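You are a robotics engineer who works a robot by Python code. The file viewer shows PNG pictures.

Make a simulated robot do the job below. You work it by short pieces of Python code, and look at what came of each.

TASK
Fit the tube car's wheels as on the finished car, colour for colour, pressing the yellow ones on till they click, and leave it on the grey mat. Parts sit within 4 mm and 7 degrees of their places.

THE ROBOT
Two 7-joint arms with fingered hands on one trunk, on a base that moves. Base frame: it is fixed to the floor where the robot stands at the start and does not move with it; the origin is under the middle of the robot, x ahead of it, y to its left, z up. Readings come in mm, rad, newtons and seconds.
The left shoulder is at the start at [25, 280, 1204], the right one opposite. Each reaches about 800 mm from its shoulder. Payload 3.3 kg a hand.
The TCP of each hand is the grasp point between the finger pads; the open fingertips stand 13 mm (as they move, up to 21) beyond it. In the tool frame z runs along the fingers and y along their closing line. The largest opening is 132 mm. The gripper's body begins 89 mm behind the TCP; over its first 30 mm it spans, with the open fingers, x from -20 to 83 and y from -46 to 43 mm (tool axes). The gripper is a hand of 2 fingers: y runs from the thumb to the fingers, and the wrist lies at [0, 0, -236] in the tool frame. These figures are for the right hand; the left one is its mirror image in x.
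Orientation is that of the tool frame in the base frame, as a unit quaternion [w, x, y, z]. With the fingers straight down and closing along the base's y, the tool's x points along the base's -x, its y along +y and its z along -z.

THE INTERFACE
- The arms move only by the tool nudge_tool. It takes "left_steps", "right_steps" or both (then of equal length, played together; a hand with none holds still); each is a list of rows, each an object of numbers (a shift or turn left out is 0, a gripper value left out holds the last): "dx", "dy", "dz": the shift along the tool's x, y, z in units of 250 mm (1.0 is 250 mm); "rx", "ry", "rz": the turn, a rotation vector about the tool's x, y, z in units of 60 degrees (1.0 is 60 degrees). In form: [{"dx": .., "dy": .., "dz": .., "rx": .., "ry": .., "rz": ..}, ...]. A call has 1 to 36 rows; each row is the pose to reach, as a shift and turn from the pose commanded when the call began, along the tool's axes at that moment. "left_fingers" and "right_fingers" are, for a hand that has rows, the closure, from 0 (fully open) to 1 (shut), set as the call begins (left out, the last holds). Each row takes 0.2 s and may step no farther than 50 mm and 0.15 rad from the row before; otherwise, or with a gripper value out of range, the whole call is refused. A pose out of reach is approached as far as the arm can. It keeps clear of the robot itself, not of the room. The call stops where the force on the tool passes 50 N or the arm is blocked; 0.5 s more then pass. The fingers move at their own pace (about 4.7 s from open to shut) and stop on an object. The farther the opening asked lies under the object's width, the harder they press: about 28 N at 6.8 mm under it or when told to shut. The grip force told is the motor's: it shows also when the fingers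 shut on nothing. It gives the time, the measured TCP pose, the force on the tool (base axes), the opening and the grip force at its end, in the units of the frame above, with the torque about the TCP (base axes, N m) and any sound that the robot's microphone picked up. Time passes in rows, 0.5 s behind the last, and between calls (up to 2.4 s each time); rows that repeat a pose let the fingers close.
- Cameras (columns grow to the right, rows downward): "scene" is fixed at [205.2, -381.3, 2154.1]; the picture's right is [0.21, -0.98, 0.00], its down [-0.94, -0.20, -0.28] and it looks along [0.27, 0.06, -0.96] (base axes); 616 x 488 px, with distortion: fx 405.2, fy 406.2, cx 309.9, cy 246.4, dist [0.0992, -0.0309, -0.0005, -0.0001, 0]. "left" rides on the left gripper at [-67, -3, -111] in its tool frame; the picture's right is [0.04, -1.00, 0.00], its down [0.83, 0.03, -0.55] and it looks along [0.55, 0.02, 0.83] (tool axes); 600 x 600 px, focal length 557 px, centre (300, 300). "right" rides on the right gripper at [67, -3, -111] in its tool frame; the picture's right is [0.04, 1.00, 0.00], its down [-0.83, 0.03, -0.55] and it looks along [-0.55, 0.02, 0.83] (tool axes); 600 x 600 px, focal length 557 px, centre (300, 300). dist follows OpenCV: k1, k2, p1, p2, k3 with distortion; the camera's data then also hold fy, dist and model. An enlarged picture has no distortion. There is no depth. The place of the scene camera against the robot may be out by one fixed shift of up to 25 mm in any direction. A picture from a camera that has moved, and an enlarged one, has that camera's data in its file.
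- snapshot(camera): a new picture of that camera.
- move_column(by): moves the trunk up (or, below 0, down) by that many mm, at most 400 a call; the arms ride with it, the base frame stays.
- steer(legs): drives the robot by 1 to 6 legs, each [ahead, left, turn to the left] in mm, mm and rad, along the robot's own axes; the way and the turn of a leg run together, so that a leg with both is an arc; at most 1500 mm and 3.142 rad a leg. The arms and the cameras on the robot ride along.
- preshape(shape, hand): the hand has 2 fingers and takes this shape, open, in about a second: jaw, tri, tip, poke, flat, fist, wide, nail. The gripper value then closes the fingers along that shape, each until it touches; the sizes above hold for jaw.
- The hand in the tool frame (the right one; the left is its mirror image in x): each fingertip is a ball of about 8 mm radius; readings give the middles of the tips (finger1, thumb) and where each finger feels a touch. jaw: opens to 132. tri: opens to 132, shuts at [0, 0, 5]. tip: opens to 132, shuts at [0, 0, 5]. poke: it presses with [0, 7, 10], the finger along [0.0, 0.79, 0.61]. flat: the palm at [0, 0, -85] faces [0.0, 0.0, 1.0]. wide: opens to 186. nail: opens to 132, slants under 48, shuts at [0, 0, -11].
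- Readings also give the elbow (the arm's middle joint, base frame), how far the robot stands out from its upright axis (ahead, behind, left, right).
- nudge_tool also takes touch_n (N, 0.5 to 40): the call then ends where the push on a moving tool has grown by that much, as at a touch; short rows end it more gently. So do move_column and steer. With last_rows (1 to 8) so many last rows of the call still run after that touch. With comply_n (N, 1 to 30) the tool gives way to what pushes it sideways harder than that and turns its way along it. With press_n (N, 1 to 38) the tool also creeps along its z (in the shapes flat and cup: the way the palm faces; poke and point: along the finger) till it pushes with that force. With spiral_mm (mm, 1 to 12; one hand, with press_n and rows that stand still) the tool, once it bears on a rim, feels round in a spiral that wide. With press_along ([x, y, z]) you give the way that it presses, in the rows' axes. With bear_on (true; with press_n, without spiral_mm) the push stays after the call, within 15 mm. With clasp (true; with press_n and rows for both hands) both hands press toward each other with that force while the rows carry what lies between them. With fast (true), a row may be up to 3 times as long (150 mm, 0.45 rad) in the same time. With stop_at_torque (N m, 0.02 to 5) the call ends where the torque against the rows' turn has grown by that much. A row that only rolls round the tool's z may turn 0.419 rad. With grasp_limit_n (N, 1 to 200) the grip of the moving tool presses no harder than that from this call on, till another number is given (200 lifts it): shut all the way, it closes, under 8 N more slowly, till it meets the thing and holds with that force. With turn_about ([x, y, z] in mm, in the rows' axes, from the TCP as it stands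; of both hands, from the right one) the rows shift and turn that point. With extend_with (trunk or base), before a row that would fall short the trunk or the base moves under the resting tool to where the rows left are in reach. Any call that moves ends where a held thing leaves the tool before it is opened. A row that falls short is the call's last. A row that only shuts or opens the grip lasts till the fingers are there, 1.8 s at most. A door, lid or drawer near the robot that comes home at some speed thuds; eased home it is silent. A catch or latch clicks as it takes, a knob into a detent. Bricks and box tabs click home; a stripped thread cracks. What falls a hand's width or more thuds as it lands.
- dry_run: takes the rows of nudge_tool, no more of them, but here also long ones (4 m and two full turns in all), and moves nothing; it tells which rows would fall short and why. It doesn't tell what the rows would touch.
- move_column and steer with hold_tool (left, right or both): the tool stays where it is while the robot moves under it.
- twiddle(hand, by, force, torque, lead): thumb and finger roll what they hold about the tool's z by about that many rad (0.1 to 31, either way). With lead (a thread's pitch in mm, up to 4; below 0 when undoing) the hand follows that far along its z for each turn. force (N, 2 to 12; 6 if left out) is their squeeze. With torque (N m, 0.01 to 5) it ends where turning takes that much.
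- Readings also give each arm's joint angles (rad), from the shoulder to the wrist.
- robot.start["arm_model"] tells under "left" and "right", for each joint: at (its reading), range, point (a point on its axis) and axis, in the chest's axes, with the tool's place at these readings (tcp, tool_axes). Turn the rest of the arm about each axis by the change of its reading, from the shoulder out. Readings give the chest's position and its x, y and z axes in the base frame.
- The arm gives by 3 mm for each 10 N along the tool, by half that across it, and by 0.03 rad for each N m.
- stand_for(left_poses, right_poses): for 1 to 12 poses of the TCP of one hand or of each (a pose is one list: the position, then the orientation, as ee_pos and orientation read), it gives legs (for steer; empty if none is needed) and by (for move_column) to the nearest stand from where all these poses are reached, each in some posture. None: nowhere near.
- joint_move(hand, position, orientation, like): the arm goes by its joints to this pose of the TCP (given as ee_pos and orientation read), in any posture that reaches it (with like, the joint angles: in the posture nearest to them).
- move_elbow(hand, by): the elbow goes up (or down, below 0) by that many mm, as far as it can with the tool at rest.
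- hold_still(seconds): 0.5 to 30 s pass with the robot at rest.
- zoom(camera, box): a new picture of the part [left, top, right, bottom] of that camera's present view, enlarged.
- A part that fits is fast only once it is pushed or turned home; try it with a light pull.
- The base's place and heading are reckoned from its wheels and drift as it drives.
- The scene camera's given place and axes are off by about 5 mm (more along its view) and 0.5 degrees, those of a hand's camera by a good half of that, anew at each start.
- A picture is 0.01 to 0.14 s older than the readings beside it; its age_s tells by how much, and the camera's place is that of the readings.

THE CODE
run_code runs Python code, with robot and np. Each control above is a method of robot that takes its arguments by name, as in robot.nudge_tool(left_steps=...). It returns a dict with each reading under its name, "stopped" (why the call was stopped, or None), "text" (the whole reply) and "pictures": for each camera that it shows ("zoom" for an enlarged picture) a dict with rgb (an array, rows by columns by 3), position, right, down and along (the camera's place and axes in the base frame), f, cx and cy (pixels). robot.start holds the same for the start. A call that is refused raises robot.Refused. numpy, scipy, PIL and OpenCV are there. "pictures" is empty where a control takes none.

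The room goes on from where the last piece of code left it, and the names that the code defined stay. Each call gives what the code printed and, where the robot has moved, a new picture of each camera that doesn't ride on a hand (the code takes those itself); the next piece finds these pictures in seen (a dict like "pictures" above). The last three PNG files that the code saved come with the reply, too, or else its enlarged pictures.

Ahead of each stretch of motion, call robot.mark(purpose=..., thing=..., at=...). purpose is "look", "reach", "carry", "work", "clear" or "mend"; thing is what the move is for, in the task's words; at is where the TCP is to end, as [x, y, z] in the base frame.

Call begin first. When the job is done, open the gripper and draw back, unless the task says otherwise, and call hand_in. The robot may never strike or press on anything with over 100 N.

Request:
begin()

```text
The code runs in /workdir/runs/start0.
time: 0.0
left_ee_pos: [461.6, 190.6, 1074.5]
left_orientation: [-0.001, 0.0, 1.0, 0.001]
left_contact_force: [0.0, -0.2, -0.2]
left_wrist_torque: [-0.01, 0.0, 0.04]
left_grip_width: 131.7
left_grip_force: 0.0
left_shape: jaw
left_fingertips: [[-0.1, 73.8, 4.8], [0.2, -74.2, 4.6]]
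left_joint angles: [2.218, 0.127, -2.096, 1.155, -1.461, 0.73, -2.241]
left_elbow: [268.7, 292.8, 1363.8]
right_ee_pos: [311.8, -152.1, 1188.5]
right_orientation: [-0.001, 0.0, 1.0, 0.0]
right_contact_force: [-1.0, -0.2, 0.5]
right_wrist_torque: [0.03, 0.01, 0.0]
right_grip_width: 132.1
right_grip_force: 0.0
right_shape: jaw
right_fingertips: [[0.4, 74.0, 4.8], [-0.5, -74.6, 4.5]]
right_joint angles: [2.655, 0.248, -1.869, 1.71, -1.461, 1.005, 1.358]
right_elbow: [174.1, -324.3, 1453.7]
trunk travel left (down, up): [-486.0, 275.0]
robot x, y, heading: [2.8, -3.6, -0.001]
stands out: [553.0, 280.0, 368.0, 386.0]
chest position: [9.7, -0.7, 1204.8]
chest axes: [[0.9996, 0.0, -0.0268], [0.0, 1.0, 0.0], [0.0268, 0.0, 0.9996]]
at 0 s; pictures: scene
```

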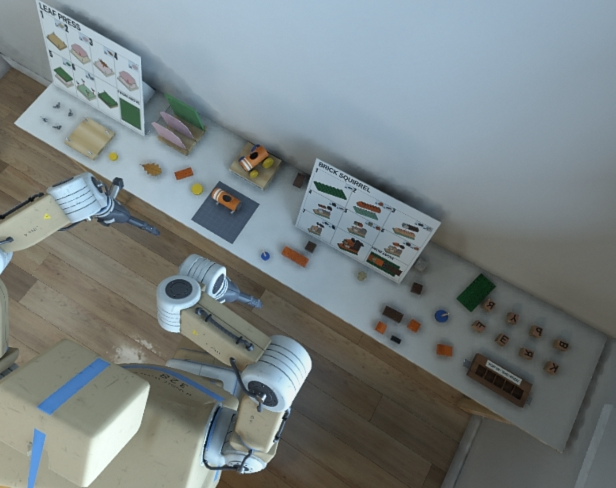

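```python
from PIL import Image
def sv(p,n):
    Image.fromarray(np.asarray(p['rgb']).astype('uint8')).save(n)
print(robot.start.keys())
print({k:v for k,v in robot.start['pictures']['scene'].items() if k!='rgb'})
print(robot.start['arm_model'])
Z={}
for n,b in dict(a=[170,130,310,270],b=[90,100,230,240],c=[240,210,480,400]).items():
    r=robot.zoom(camera='scene',box=b)
    Z[n]=r['pictures']['zoom']; sv(Z[n],n+'.png')
    print({k:v for k,v in Z[n].items() if k!='rgb'},Z[n]['rgb'].shape)
```

```text
dict_keys(['stopped', 'text', 'time', 'left_ee_pos', 'left_orientation', 'left_contact_force', 'left_wrist_torque', 'left_grip_width', 'left_grip_force', 'left_shape', 'left_fingertips', 'left_joint angles', 'left_elbow', 'right_ee_pos', 'right_orientation', 'right_contact_force', 'right_wrist_torque', 'right_grip_width', 'right_grip_force', 'right_shape', 'right_fingertips', 'right_joint angles', 'right_elbow', 'trunk travel left (down, up)', 'robot x, y, heading', 'stands out', 'chest position', 'chest axes', 'pictures', 'arm_model'])
{'position': array([ 205.2, -381.3, 2154.1]), 'right': array([ 0.2093, -0.9779,  0.    ]), 'down': array([-0.9388, -0.2009, -0.2799]), 'along': array([ 0.2737,  0.0586, -0.96  ]), 'f': 405.2, 'cx': 309.9, 'cy': 246.4, 'fy': 406.2, 'dist': array([ 0.0992, -0.0309, -0.0005, -0.0001,  0.    ]), 'model': 'radial', 'age_s': 0.018}
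{'left': {'at': [2.21762, 0.12811, -2.09597, 1.15611, -1.46119, 0.7299, -2.24135], 'range': [[-1.15192, 2.96706], [-0.40143, 2.56563], [-2.56563, 2.56563], [0.03491, 2.51327], [-1.46608, 1.46608], [-2.00713, 2.00713], [-3.00197, 3.00197]], 'point': [[15.5, 214.2, 0.9], [15.5, 280.3, 0.9], [84.5, 291.4, 53.3], [256.4, 293.2, 166.4], [406.4, 160.9, 173.5], [444.9, 190.2, 121.8], [446.5, 190.2, 66.8]], 'axis': [[0.0, -1.0, 0.0], [-0.6056, 0.0, 0.7958], [-0.7893, -0.1277, -0.6006], [0.473, 0.4973, -0.7273], [-0.5646, -0.4627, -0.6835], [-0.6206, 0.7839, -0.018], [-0.029, 0.0, 0.9996]], 'slides': [False, False, False, False, False, False, False], 'tcp': [451.8, 190.2, -114.4], 'tool_axes': [[-0.9996, 0.0006, -0.029], [0.0006, 1.0, 0.0], [0.029, 0.0, -0.9996]]}, 'right': {'at': [2.65377, 0.24749, -1.86855, 1.71042, -1.46084, 1.00583, 1.35752], 'range': [[-1.15192, 2.96706], [-0.40143, 2.56563], [-2.56563, 2.56563], [0.03491, 2.51327], [-1.46608, 1.46608], [-2.00713, 2.00713], [-3.00197, 3.00197]], 'point': [[15.5, -214.1, 0.9], [15.5, -280.2, 0.9], [54.9, -301.6, 75.9], [157.4, -325.3, 252.8], [231.3, -140.0, 267.4], [290.9, -152.6, 231.2], [292.5, -152.6, 176.2]], 'axis': [[0.0, -1.0, 0.0], [0.8851, 0.0, -0.4654], [0.4512, -0.245, 0.8581], [-0.8127, 0.2845, 0.5086], [0.4981, -0.1137, 0.8596], [0.2113, 0.9774, 0.0068], [0.0295, 0.0006, -0.9996]], 'slides': [False, False, False, False, False, False, False], 'tcp': [297.8, -152.5, -5.1], 'tool_axes': [[-0.9996, -0.0002, -0.0295], [-0.0002, 1.0, 0.0006], [0.0295, 0.0006, -0.9996]]}}
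{'position': array([ 205.2, -381.3, 2154.1]), 'right': array([ 0.2093, -0.9779,  0.    ]), 'down': array([-0.9388, -0.2009, -0.2799]), 'along': array([ 0.2737,  0.0586, -0.96  ]), 'f': 1424.7, 'cx': 550.9, 'cy': 404.8, 'age_s': 0.018} (488, 616, 3)
{'position': array([ 205.2, -381.3, 2154.1]), 'right': array([ 0.2093, -0.9779,  0.    ]), 'down': array([-0.9388, -0.2009, -0.2799]), 'along': array([ 0.2737,  0.0586, -0.96  ]), 'f': 1436.1, 'cx': 827.4, 'cy': 509.3, 'age_s': 0.018} (488, 616, 3)
{'position': array([ 205.2, -381.3, 2154.1]), 'right': array([ 0.2093, -0.9779,  0.    ]), 'down': array([-0.9388, -0.2009, -0.2799]), 'along': array([ 0.2737,  0.0586, -0.96  ]), 'f': 1053.6, 'cx': 180.9, 'cy': 94.3, 'age_s': 0.018} (488, 616, 3)
at 0 s; pictures: a.png, b.png, c.png
```

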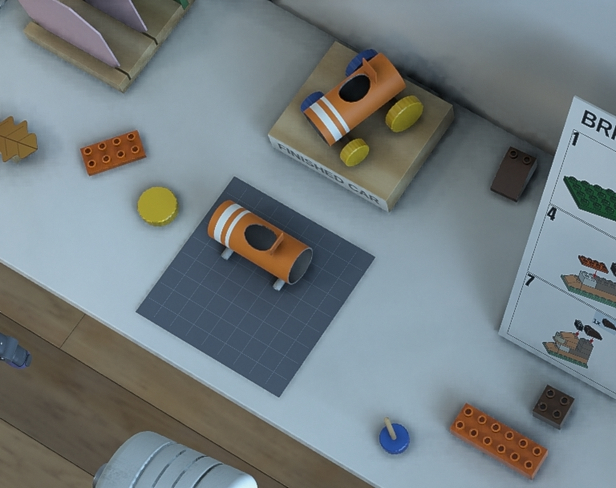

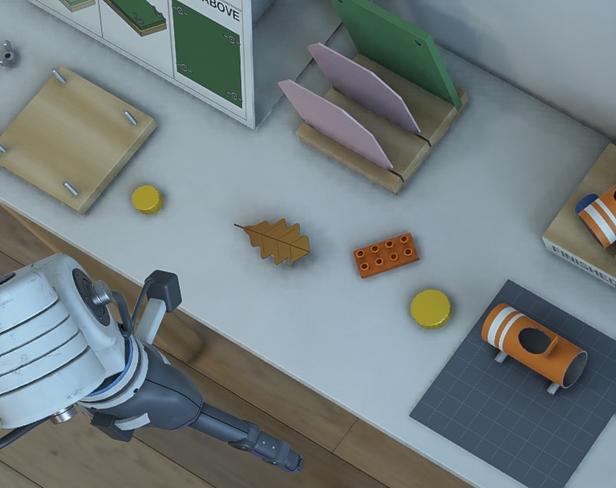

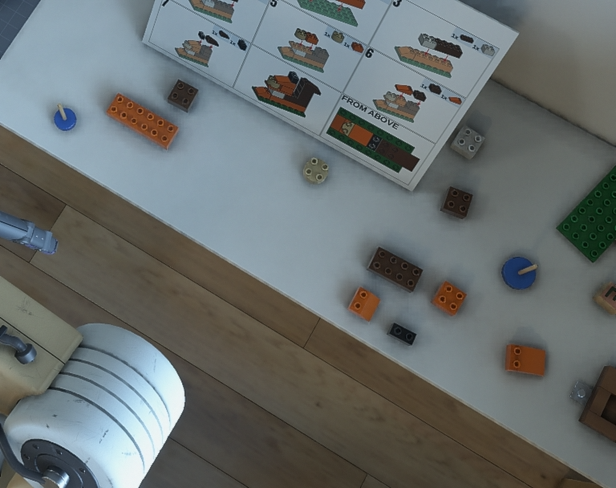

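```python
def zz(n,cx,cy,h=40,cam='scene'):
    w=h*616/488 if cam=='scene' else h
    r=robot.zoom(camera=cam,box=[cx-w,cy-h,cx+w,cy+h])
    Z[n]=r['pictures']['zoom']; 
    return Z[n]
def up(p,n,box=None,s=2):
    im=Image.fromarray(np.asarray(p['rgb']).astype('uint8'))
    if box: im=im.crop(box)
    im.resize((int(im.width*s),int(im.height*s)),Image.LANCZOS).save(n)
up(zz('fin',256,163,30),'a.png')
up(zz('car',226,203,30),'b.png')
up(zz('b1',265,256,20),'c.png')
for k in ['fin','car','b1']: print({kk:v for kk,v in Z[k].items() if kk in('f','cx','cy')})
```

```text
{'f': 3315.1, 'cx': 746.1, 'cy': 919.3}
{'f': 3314.4, 'cx': 988.9, 'cy': 595.8}
{'f': 4948.7, 'cx': 854.8, 'cy': 126.9}
at 0 s; pictures: a.png, b.png, c.png
```

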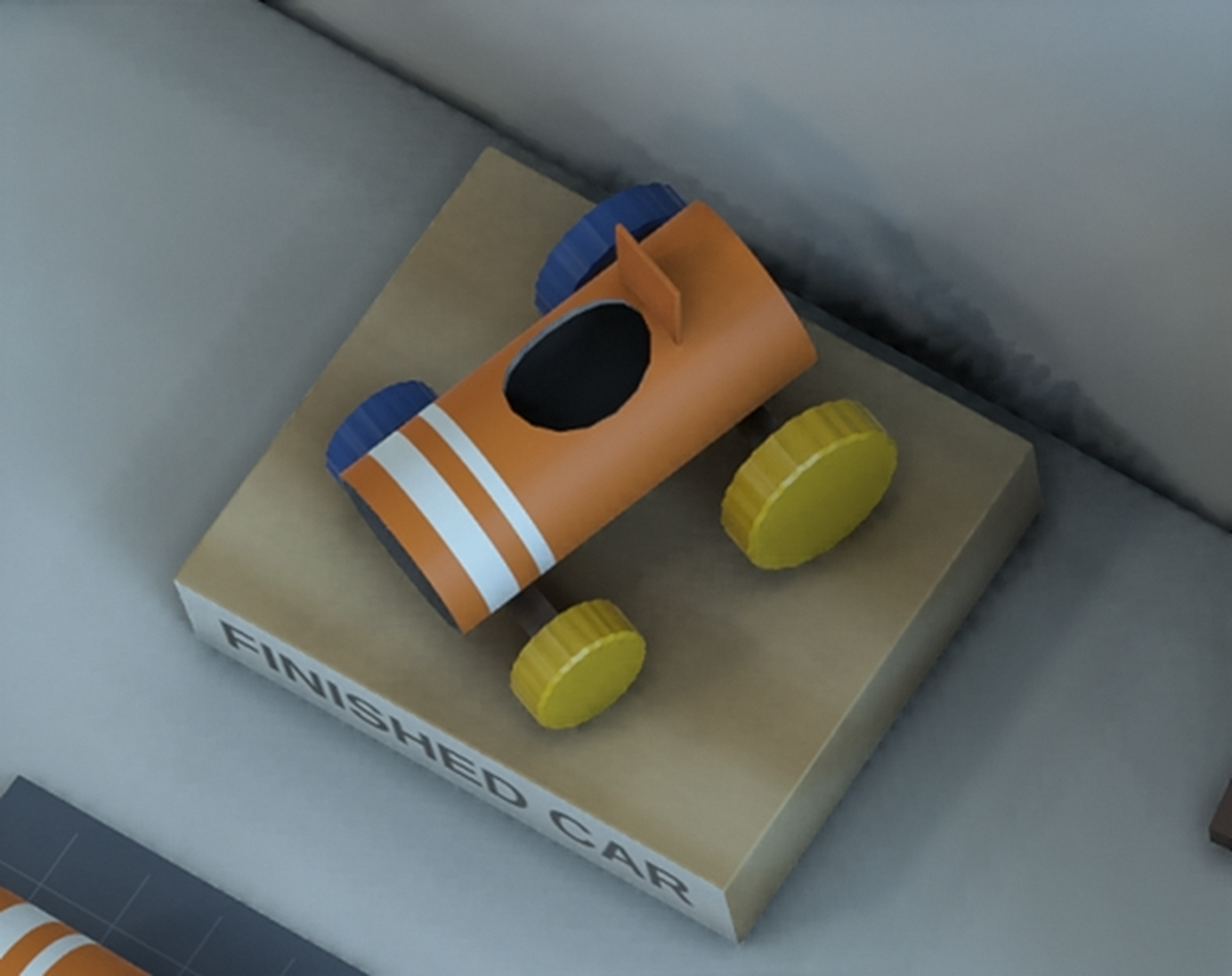

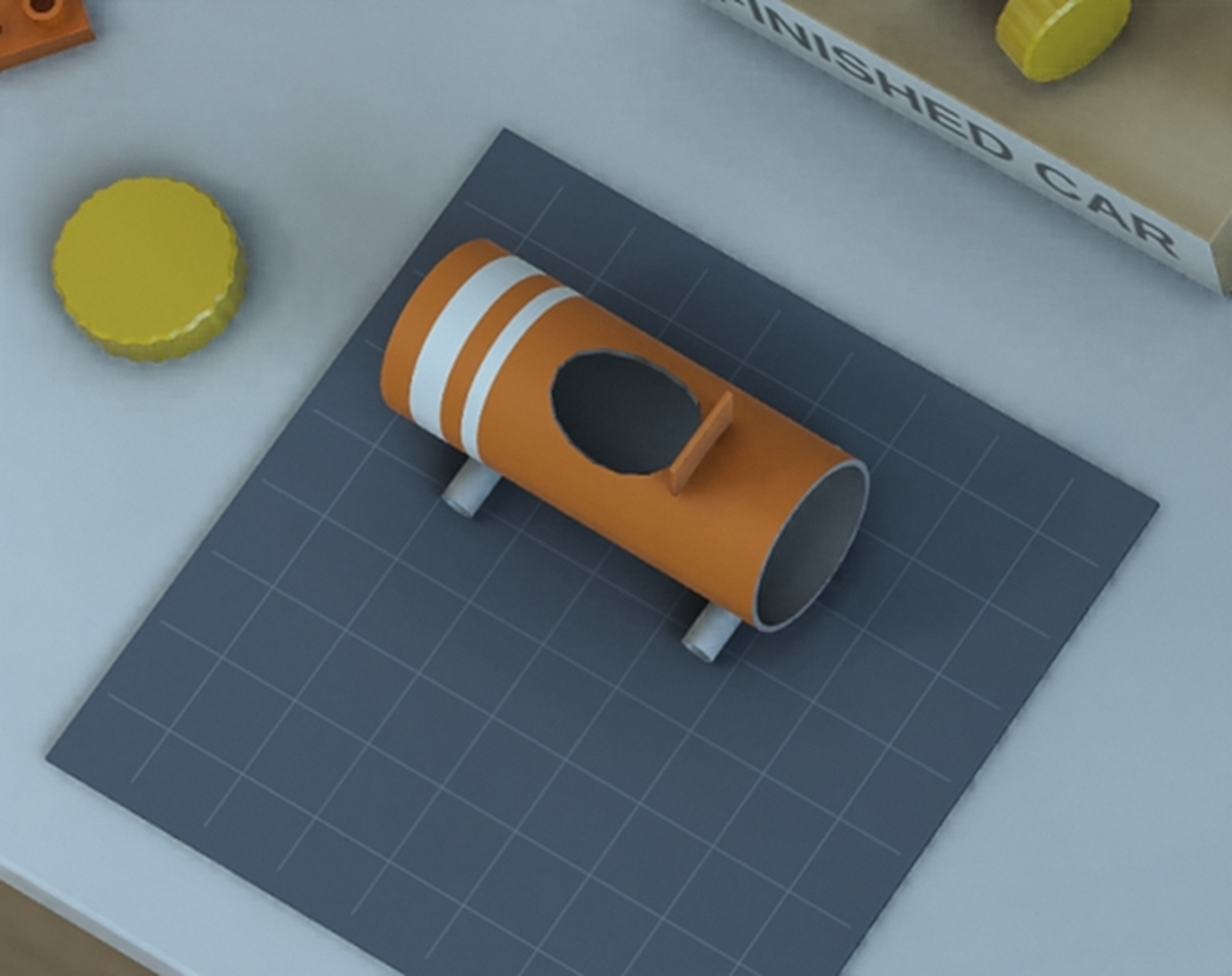

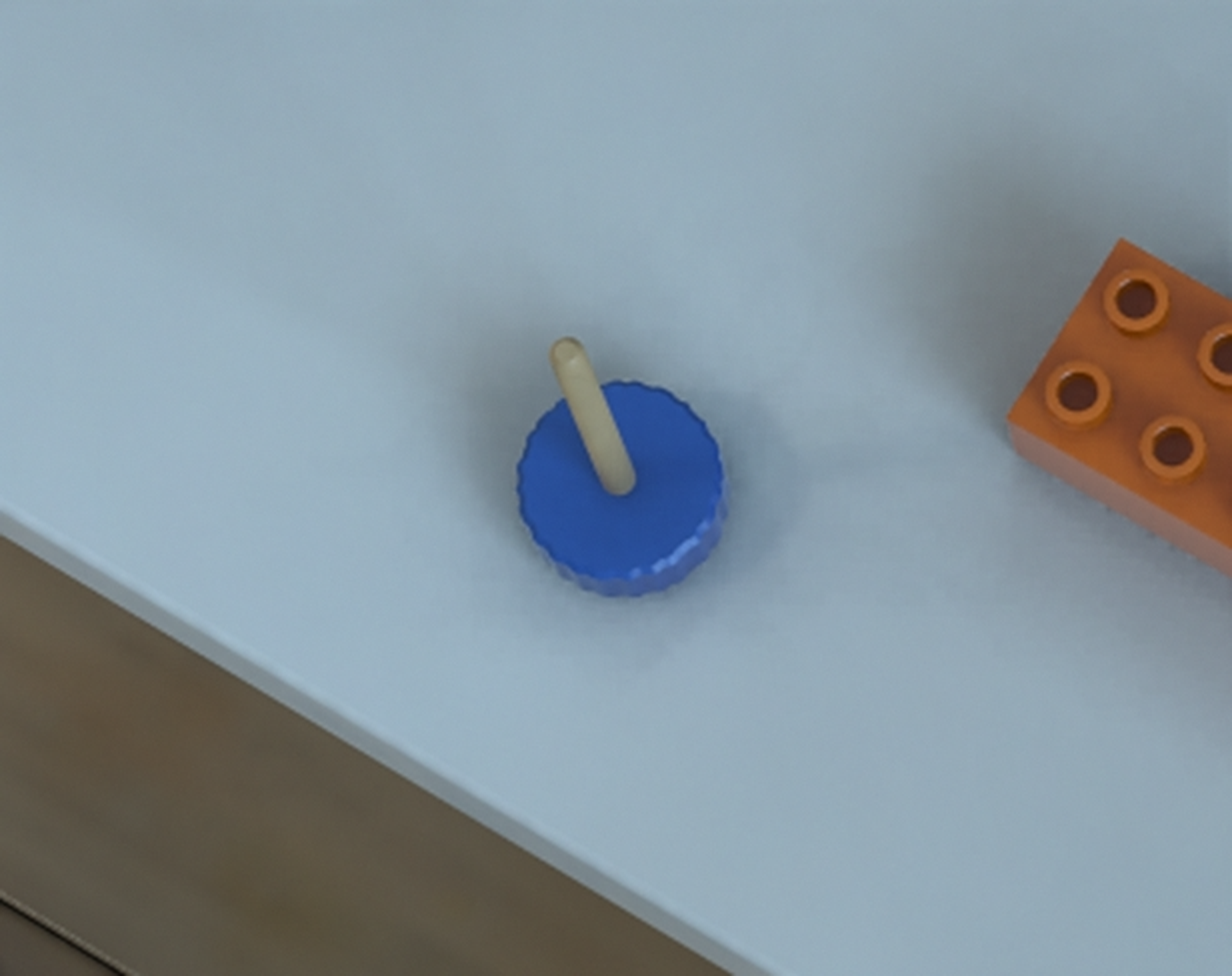

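```python
a=zz('b2',442,316,20); b=zz('y1',114,156,20); c=zz('y2',197,188,20)
im=np.concatenate([a['rgb'],b['rgb'],c['rgb']],1); Image.fromarray(im.astype('uint8')).save('a.png')
L0=robot.snapshot(camera='left')['pictures']['left']; R0=robot.snapshot(camera='right')['pictures']['right']
up(L0,'b.png');up(R0,'c.png')
for p in (L0,R0): print({k:v for k,v in p.items() if k!='rgb'})
```

```text
{'position': array([ 529.3,  187.9, 1185.2]), 'right': array([-0.0426, -0.9991, -0.0011]), 'down': array([-0.8321,  0.0349,  0.5535]), 'along': array([-0.553 ,  0.0246, -0.8328]), 'f': 557.0, 'cx': 300.0, 'cy': 300.0, 'age_s': 0.041}
{'position': array([ 244.7, -154.9, 1301.1]), 'right': array([-4.340e-02,  9.991e-01,  3.000e-04]), 'down': array([0.833 , 0.036 , 0.5521]), 'along': array([ 0.5516,  0.0242, -0.8338]), 'f': 557.0, 'cx': 300.0, 'cy': 300.0, 'age_s': 0.02}
at 0 s; pictures: a.png, b.png, c.png
```

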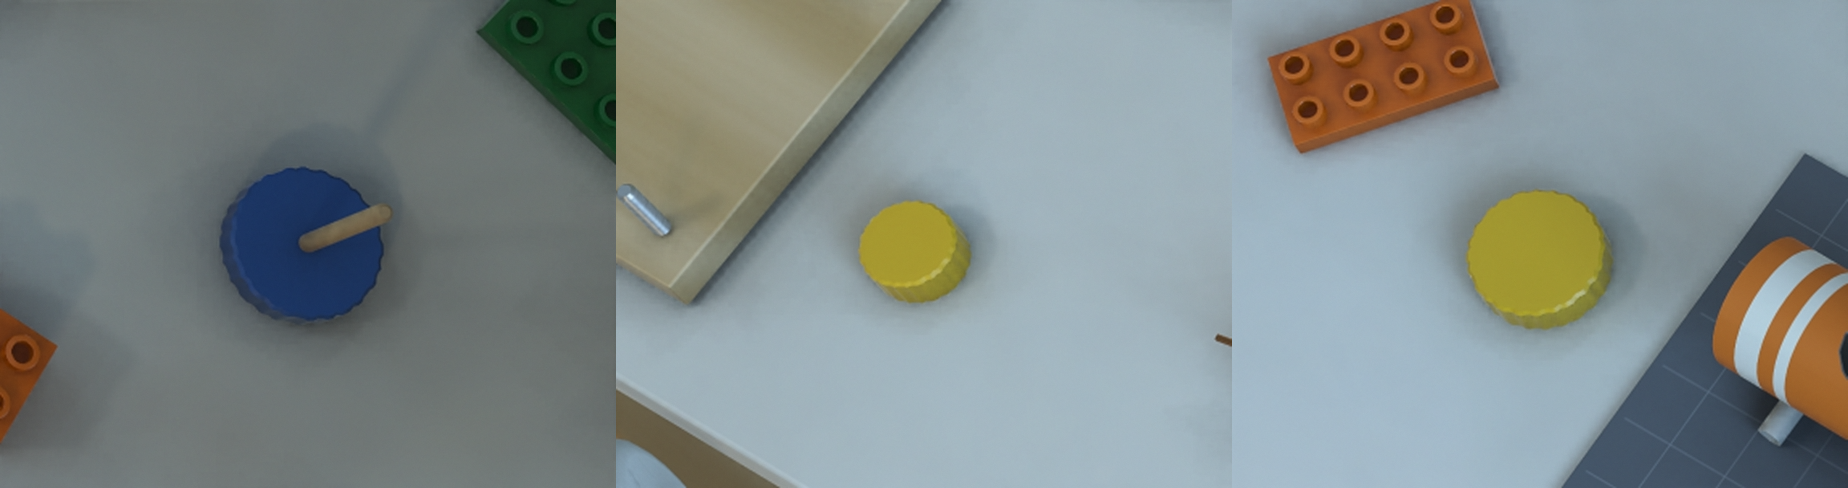

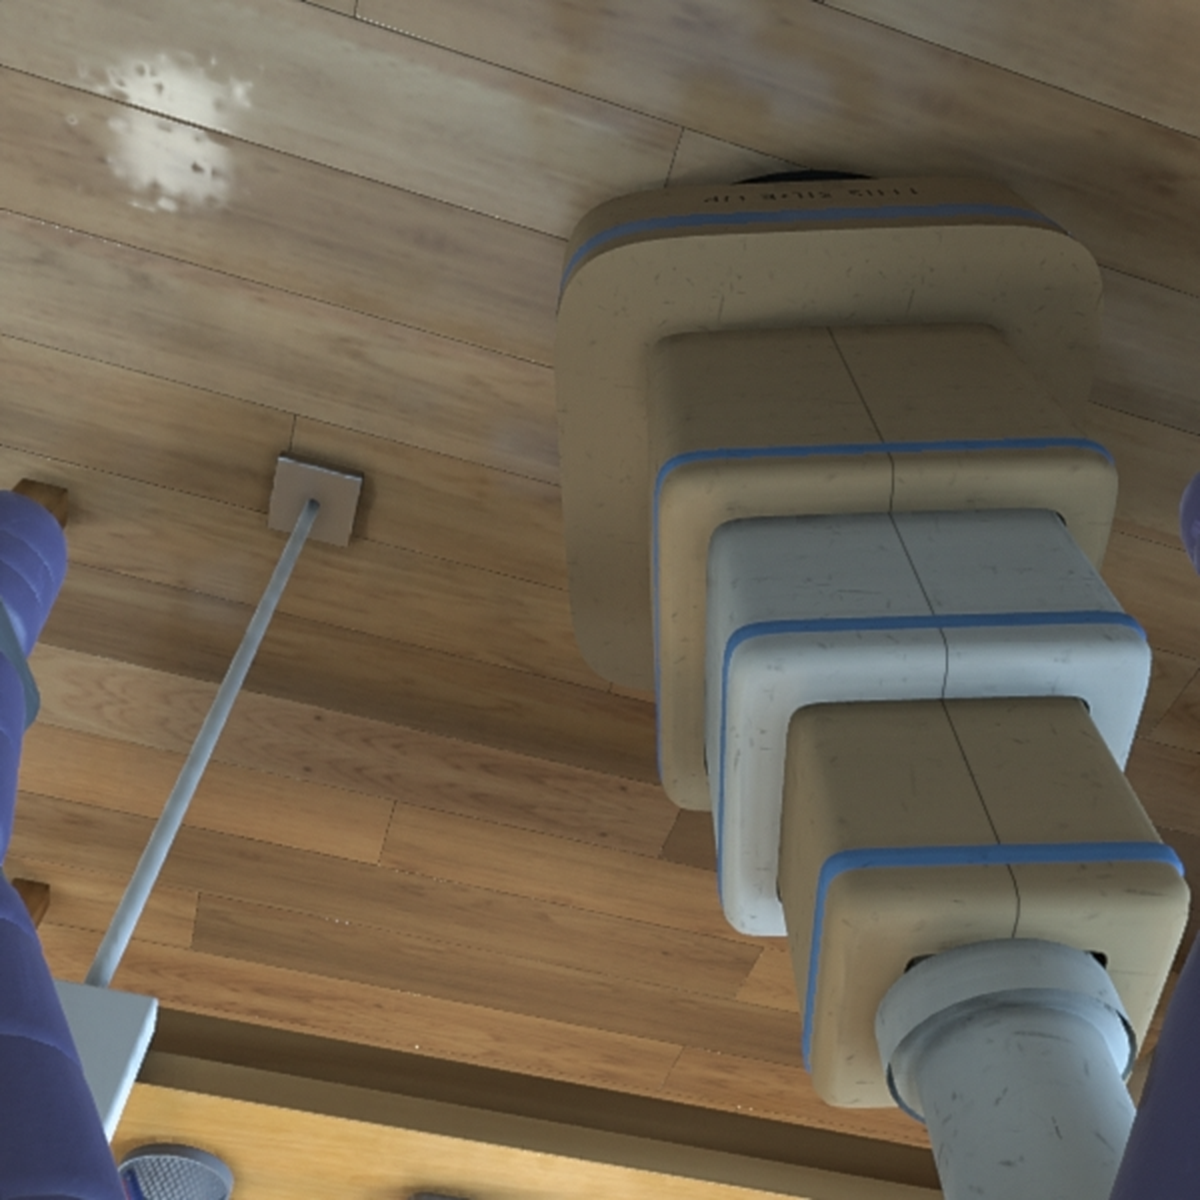

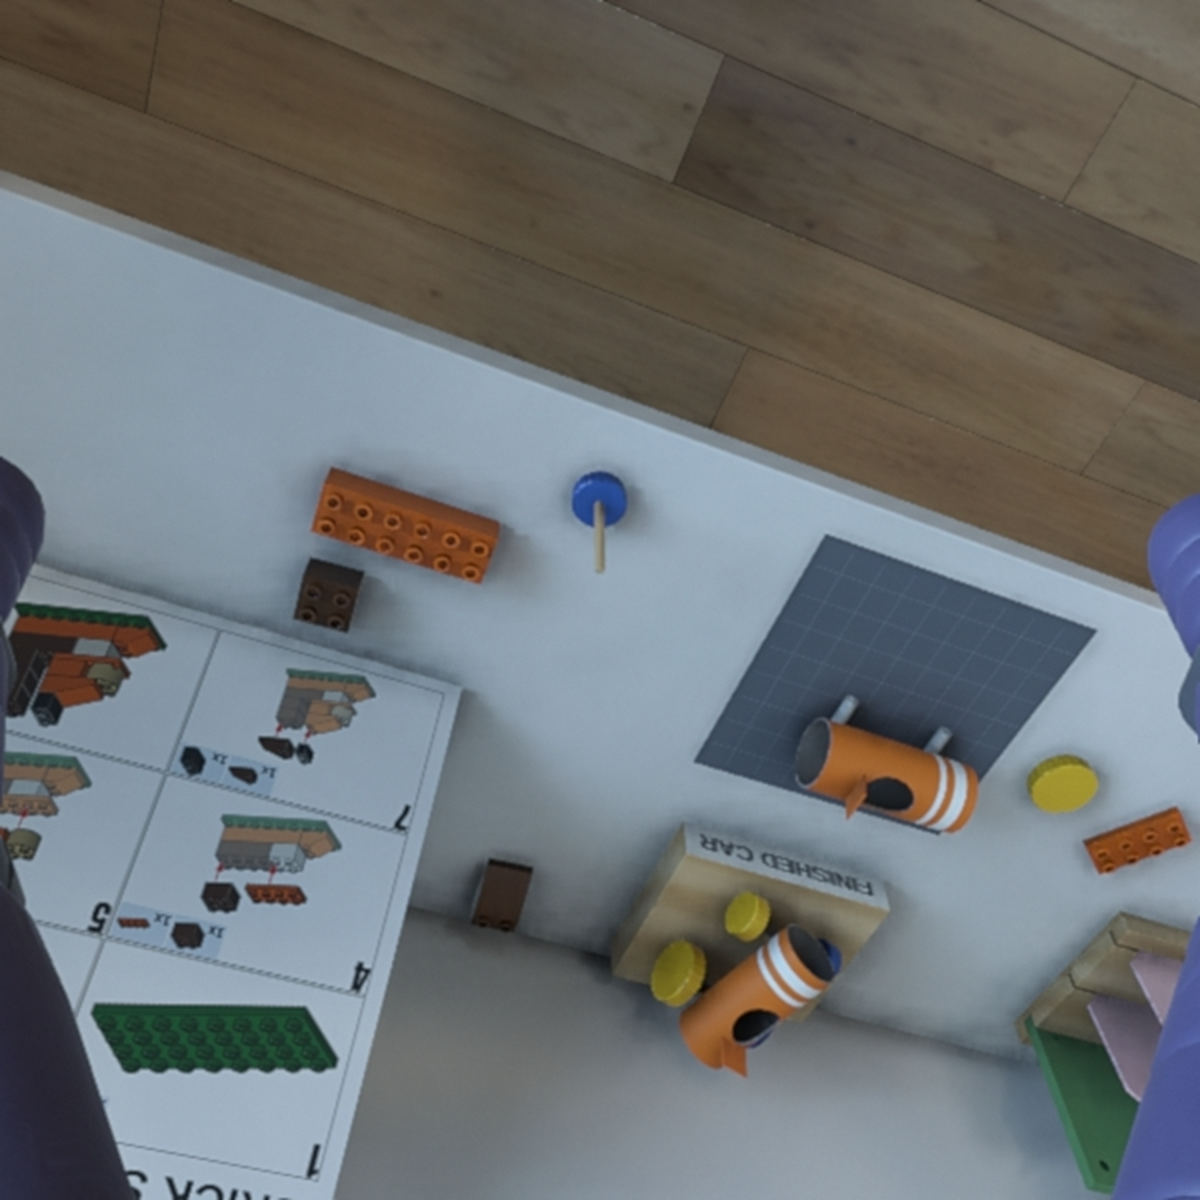

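```python
up(zz('rcar',445,385,55,'right'),'a.png')
up(zz('rfin',378,480,70,'right'),'b.png')
up(zz('rb1',300,260,50,'right'),'c.png')
for k in ['rcar','rfin','rb1']: print({kk:v for kk,v in Z[k].items() if kk in('f','cx','cy')},Z[k]['rgb'].shape)
```

```text
{'f': 3038.3, 'cx': -490.9, 'cy': -163.6} (600, 600, 3)
{'f': 2387.2, 'cx': -34.3, 'cy': -471.4} (600, 600, 3)
{'f': 3342.1, 'cx': 300.0, 'cy': 540.0} (600, 600, 3)
at 0 s; pictures: a.png, b.png, c.png
```

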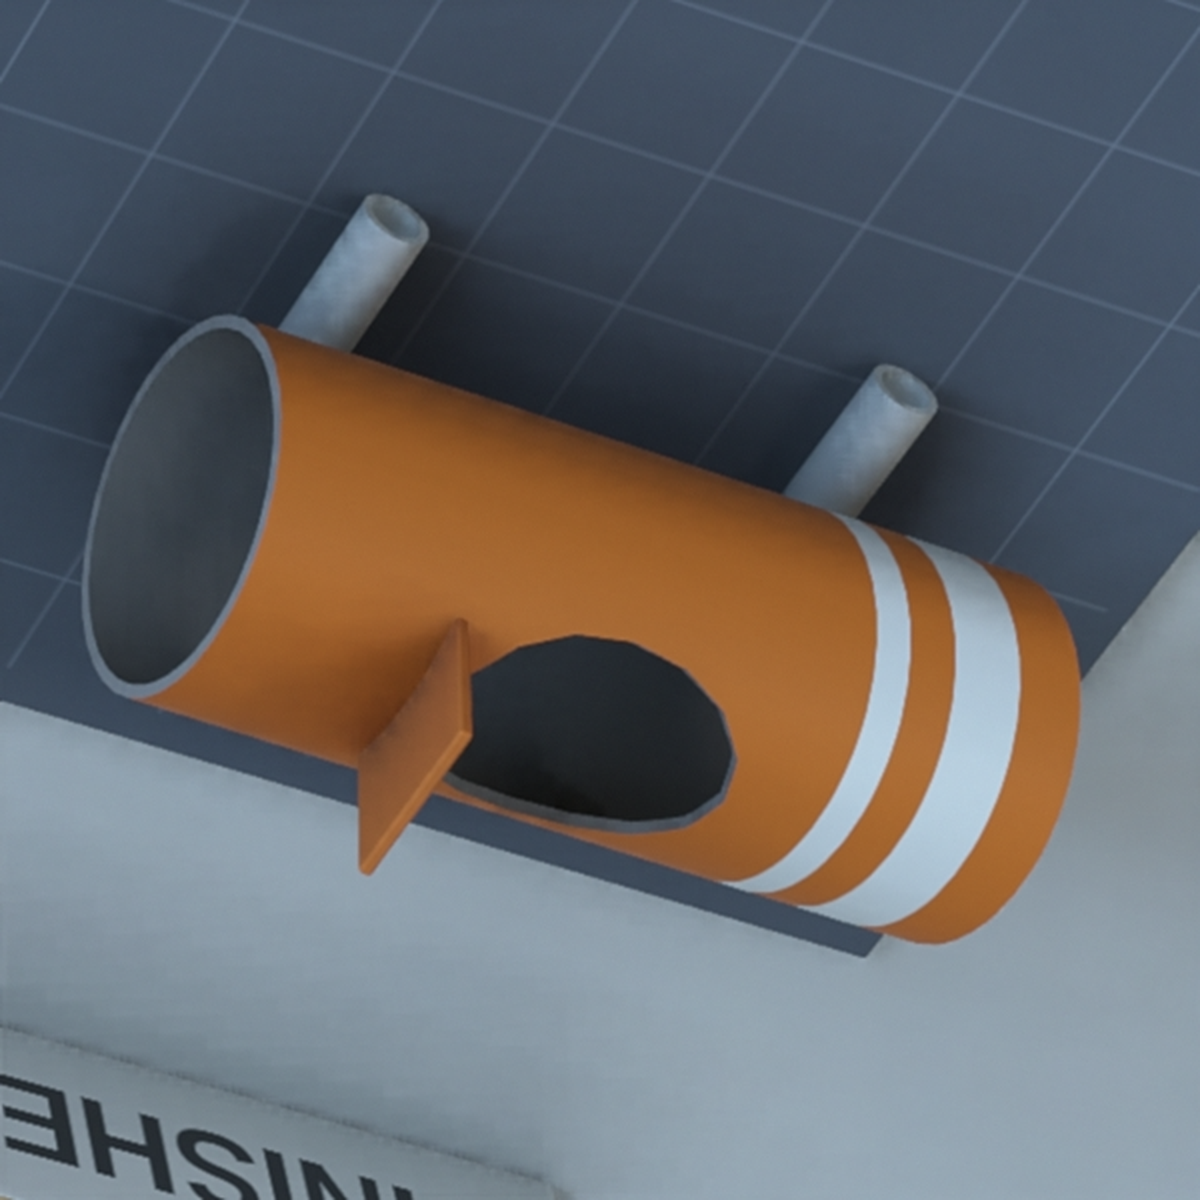

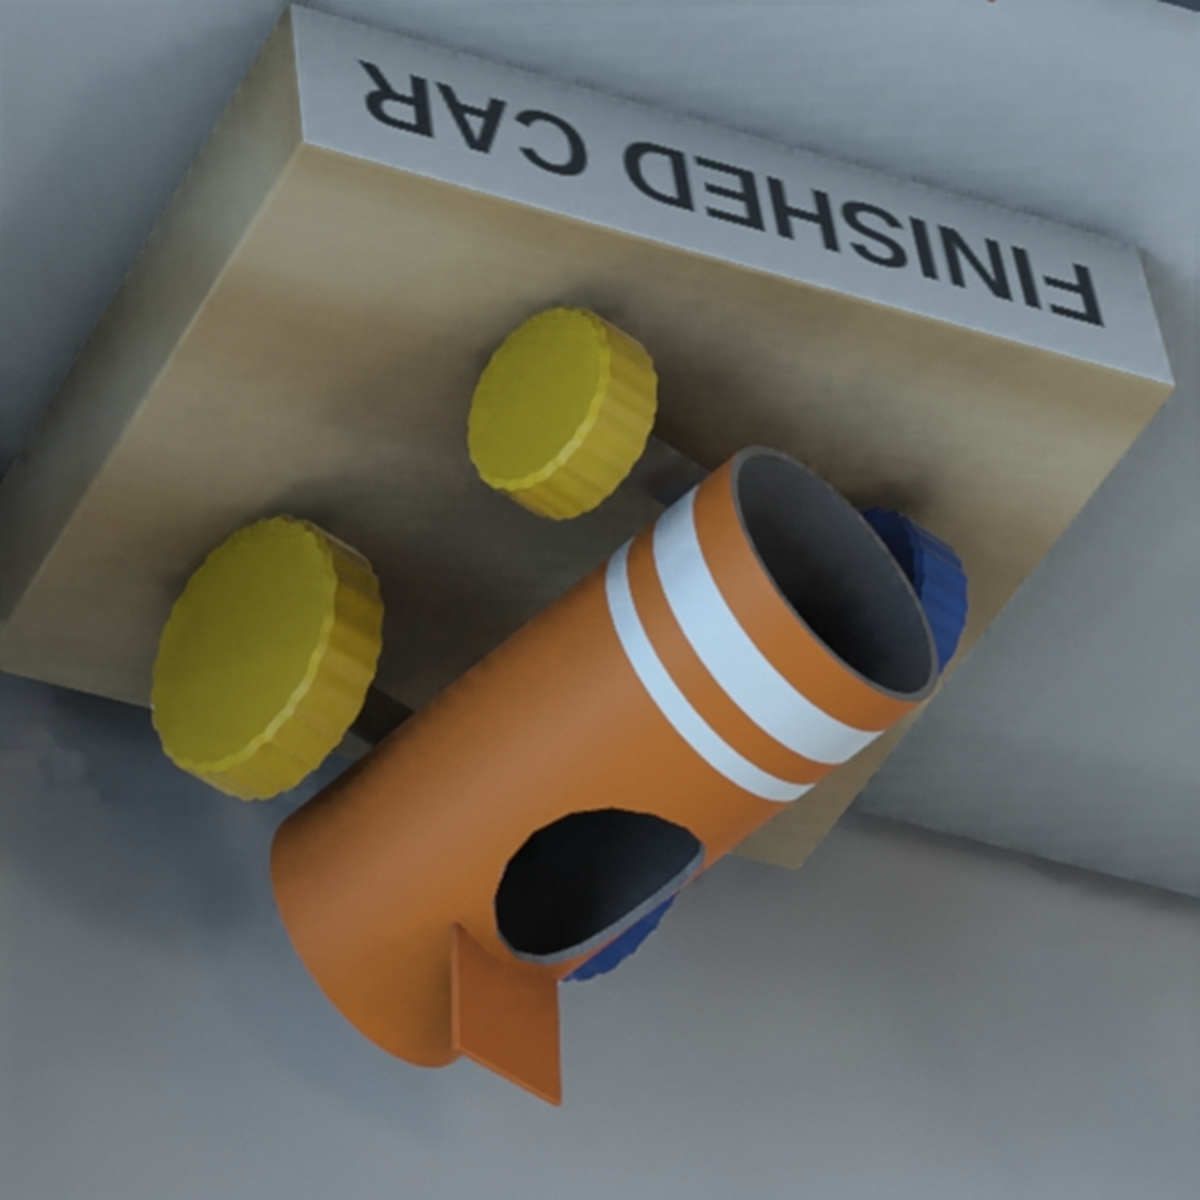

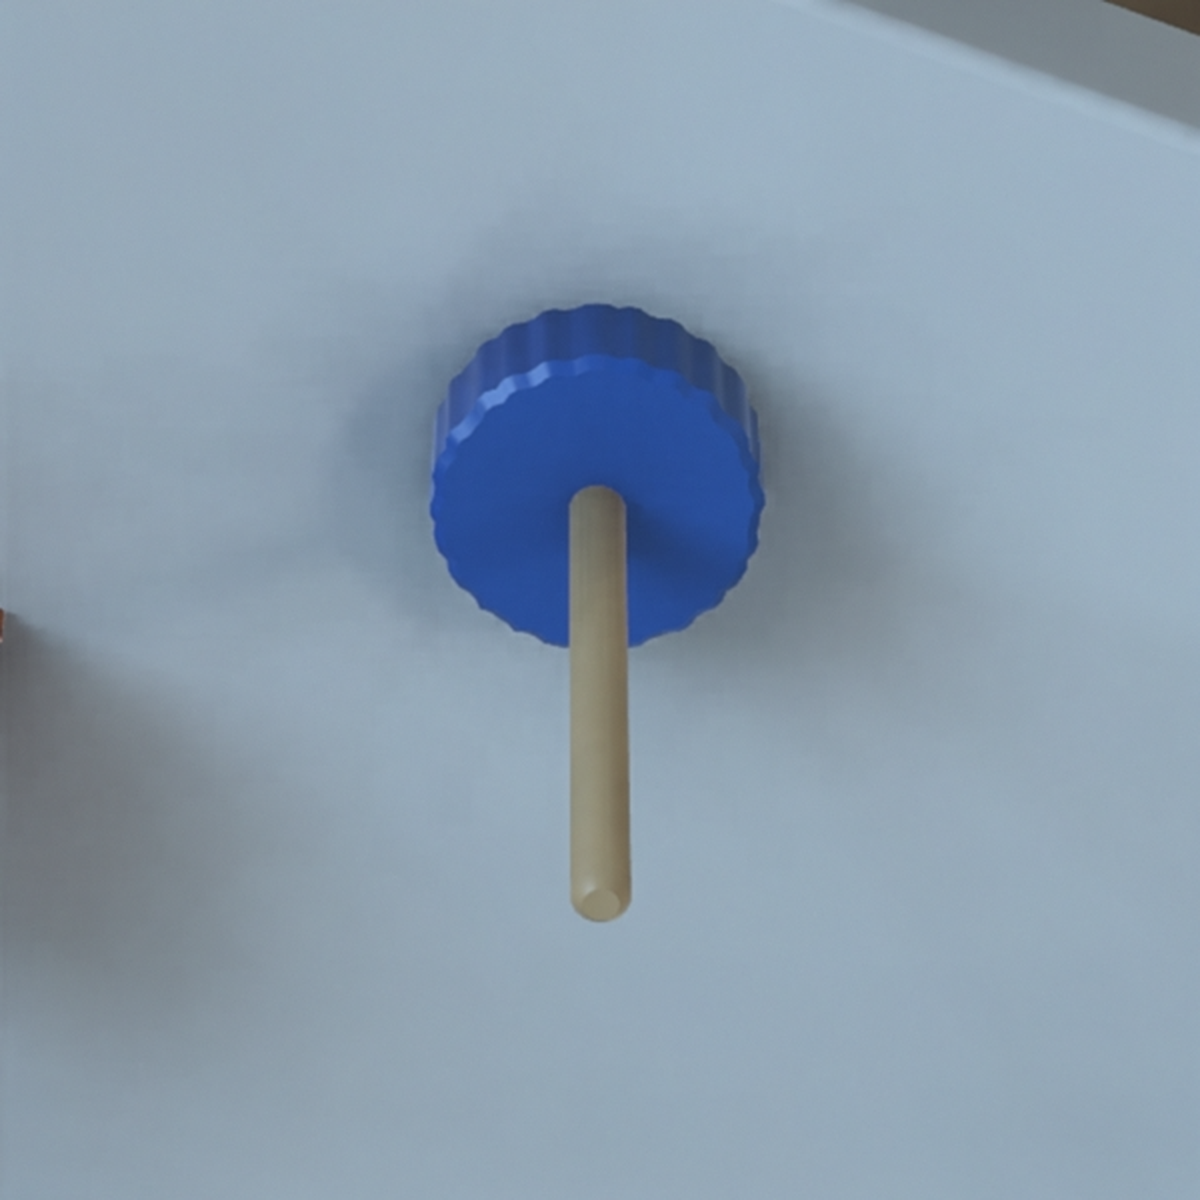

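```python
import cv2
from scipy.spatial.transform import Rotation as Rot, Slerp
from scipy.optimize import least_squares
np.set_printoptions(precision=2,suppress=True,linewidth=160)
A=np.array
S0=robot.start['pictures']['scene']
def ray(p,u,v,s=2):
    u=u/s;v=v/s
    if 'dist' in p:
        K=A([[p['f'],0,p['cx']],[0,p['fy'],p['cy']],[0,0,1]])
        x,y=cv2.undistortPoints(A([[[u,v]]],float),K,A(p['dist']))[0,0]
    else: x=(u-p['cx'])/p['f'];y=(v-p['cy'])/p['f']
    d=A(p['along'])+x*A(p['right'])+y*A(p['down'])
    return A(p['position'],float),d/np.linalg.norm(d)
def onz(p,u,v,z,s=2):
    o,d=ray(p,u,v,s);return o+d*(z-o[2])/d[2]
def tri(*rs):
    M=np.zeros((3,3));b=np.zeros(3)
    for o,d in rs:
        P=np.eye(3)-np.outer(d,d);M+=P;b+=P@o
    x=np.linalg.solve(M,b)
    return x,[round(float(np.linalg.norm(np.cross(x-o,d))),1) for o,d in rs]
def proj(p,X,s=2):
    d=A(X,float)-A(p['position'])
    z=d@A(p['along'])
    return np.stack([p['cx']+p['f']*(d@A(p['right']))/z,p['cy']+p['f']*(d@A(p['down']))/z],-1)*s
pairs={'mat far left':((Z['car'],503,127),(Z['rcar'],864,957)),
'mat far right':((Z['car'],1160,505),(R0,695,762)),
'mat near left':((Z['car'],46,759),(R0,1097,630)),
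'mat near right':((Z['a'],279*2,396*2),(R0,827,535)),
'straw f':((Z['car'],458,505),(Z['rcar'],906,388)),
'straw r':((Z['car'],698,650),(Z['rcar'],396,218)),
'fin1':((Z['car'],728,392),(Z['rcar'],365,872)),
'fin2':((Z['car'],673,470),(Z['rcar'],467,733)),
'b1 tip':((Z['b1'],567,352),(Z['rb1'],601,904)),
'b1 base':((Z['b1'],620,480),(Z['rb1'],598,505)),
'plinth':((Z['fin'],725,891),(Z['rfin'],304,142)),
'plinth2':((Z['fin'],175,582),(Z['rfin'],1173,385)),
'plinthb':((Z['fin'],738,942),(Z['rfin'],292,4)),
'fy small':((Z['fin'],592,680),(Z['rfin'],538,397)),
'fy big':((Z['fin'],824,500),(Z['rfin'],243,645)),
'y2':((Z['car'],146,260),(R0,1064,787)),
}
for k,(a,b) in pairs.items(): print(k,*tri(ray(*a),ray(*b)))
```

```text
mat far left [778.11  91.01 765.69] [4.2, 4.2]
mat far right [722.47 -77.35 761.27] [4.6, 4.6]
mat near left [606.73 147.37 768.52] [4.1, 4.1]
mat near right [554.71 -17.49 756.85] [4.3, 4.3]
straw f [684.9   74.82 769.36] [4.4, 4.4]
straw r [663.89  13.5  767.34] [4.3, 4.3]
fin1 [701.07   4.29 832.25] [4.1, 4.1]
fin2 [681.16  11.49 831.85] [4.4, 4.4]
b1 tip [ 536.95 -145.01  830.22] [3.4, 3.4]
b1 base [ 537.29 -145.1   760.51] [3.3, 3.3]
plinth [774.7  -79.74 790.56] [4.4, 4.4]
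plinth2 [820.01  59.7  793.76] [4.4, 4.4]
plinthb [775.48 -79.4  760.79] [4.2, 4.2]
fy small [810.94 -42.   807.08] [4.3, 4.3]
fy big [862.09 -83.39 813.62] [4.5, 4.5]
y2 [725.88 158.97 772.42] [4.5, 4.5]
at 0 s; pictures: none, as the robot has not moved
```

```python
up(zz('lh',135,215,28),'a.png')
up(zz('rh',240,295,28),'b.png')
up(zz('rmat',450,345,110,'right'),'c.png')
for z in (745,750,755,760):
    P=[onz(Z['rcar'],864,957,z),onz(R0,695,762,z),onz(R0,827,535,z),onz(R0,1097,630,z)]
    print(z,[np.linalg.norm(P[i]-P[i-1]).round(1) for i in range(4)],np.mean(P,0))
    P=[onz(Z['car'],503,127,z),onz(Z['car'],1160,505,z),onz(Z['a'],558,792,z),onz(Z['car'],46,759,z)]
    print('  s',[np.linalg.norm(P[i]-P[i-1]).round(1) for i in range(4)],np.mean(P,0))
def RQ(q): return Rot.from_quat([q[1],q[2],q[3],q[0]])
def QR(R):
    q=R.as_quat();return [float(q[3]),float(q[0]),float(q[1]),float(q[2])]
st=robot.start
for h,k in (('left','lh'),('right','rh')):
    T=A(st[h+'_ee_pos'])+RQ(st[h+'_orientation']).apply(st[h+'_fingertips'])
    print(h,T,proj(Z[k],T))
```

```text
745 [np.float64(187.2), np.float64(185.5), np.float64(186.5), np.float64(184.7)] [680.18  47.45 745.  ]
  s [np.float64(181.8), np.float64(182.2), np.float64(180.2), np.float64(180.7)] [671.82  37.17 745.  ]
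750 [np.float64(185.5), np.float64(183.8), np.float64(184.8), np.float64(183.0)] [676.27  45.63 750.  ]
  s [np.float64(181.1), np.float64(181.6), np.float64(179.6), np.float64(180.1)] [670.17  35.69 750.  ]
755 [np.float64(183.8), np.float64(182.2), np.float64(183.1), np.float64(181.4)] [672.35  43.81 755.  ]
  s [np.float64(180.5), np.float64(180.9), np.float64(179.0), np.float64(179.5)] [668.51  34.2  755.  ]
760 [np.float64(182.1), np.float64(180.5), np.float64(181.4), np.float64(179.7)] [668.44  41.99 760.  ]
  s [np.float64(179.8), np.float64(180.3), np.float64(178.3), np.float64(178.8)] [666.85  32.72 760.  ]
left [[ 461.69  264.41 1069.85]
 [ 461.39  116.41 1069.75]] [[ 46.37 614.55]
 [927.2  799.97]]
right [[ 311.39  -78.1  1183.7 ]
 [ 312.29 -226.7  1184.  ]] [[-156.37  447.87]
 [ 890.68  666.84]]
at 0 s; pictures: a.png, b.png, c.png
```

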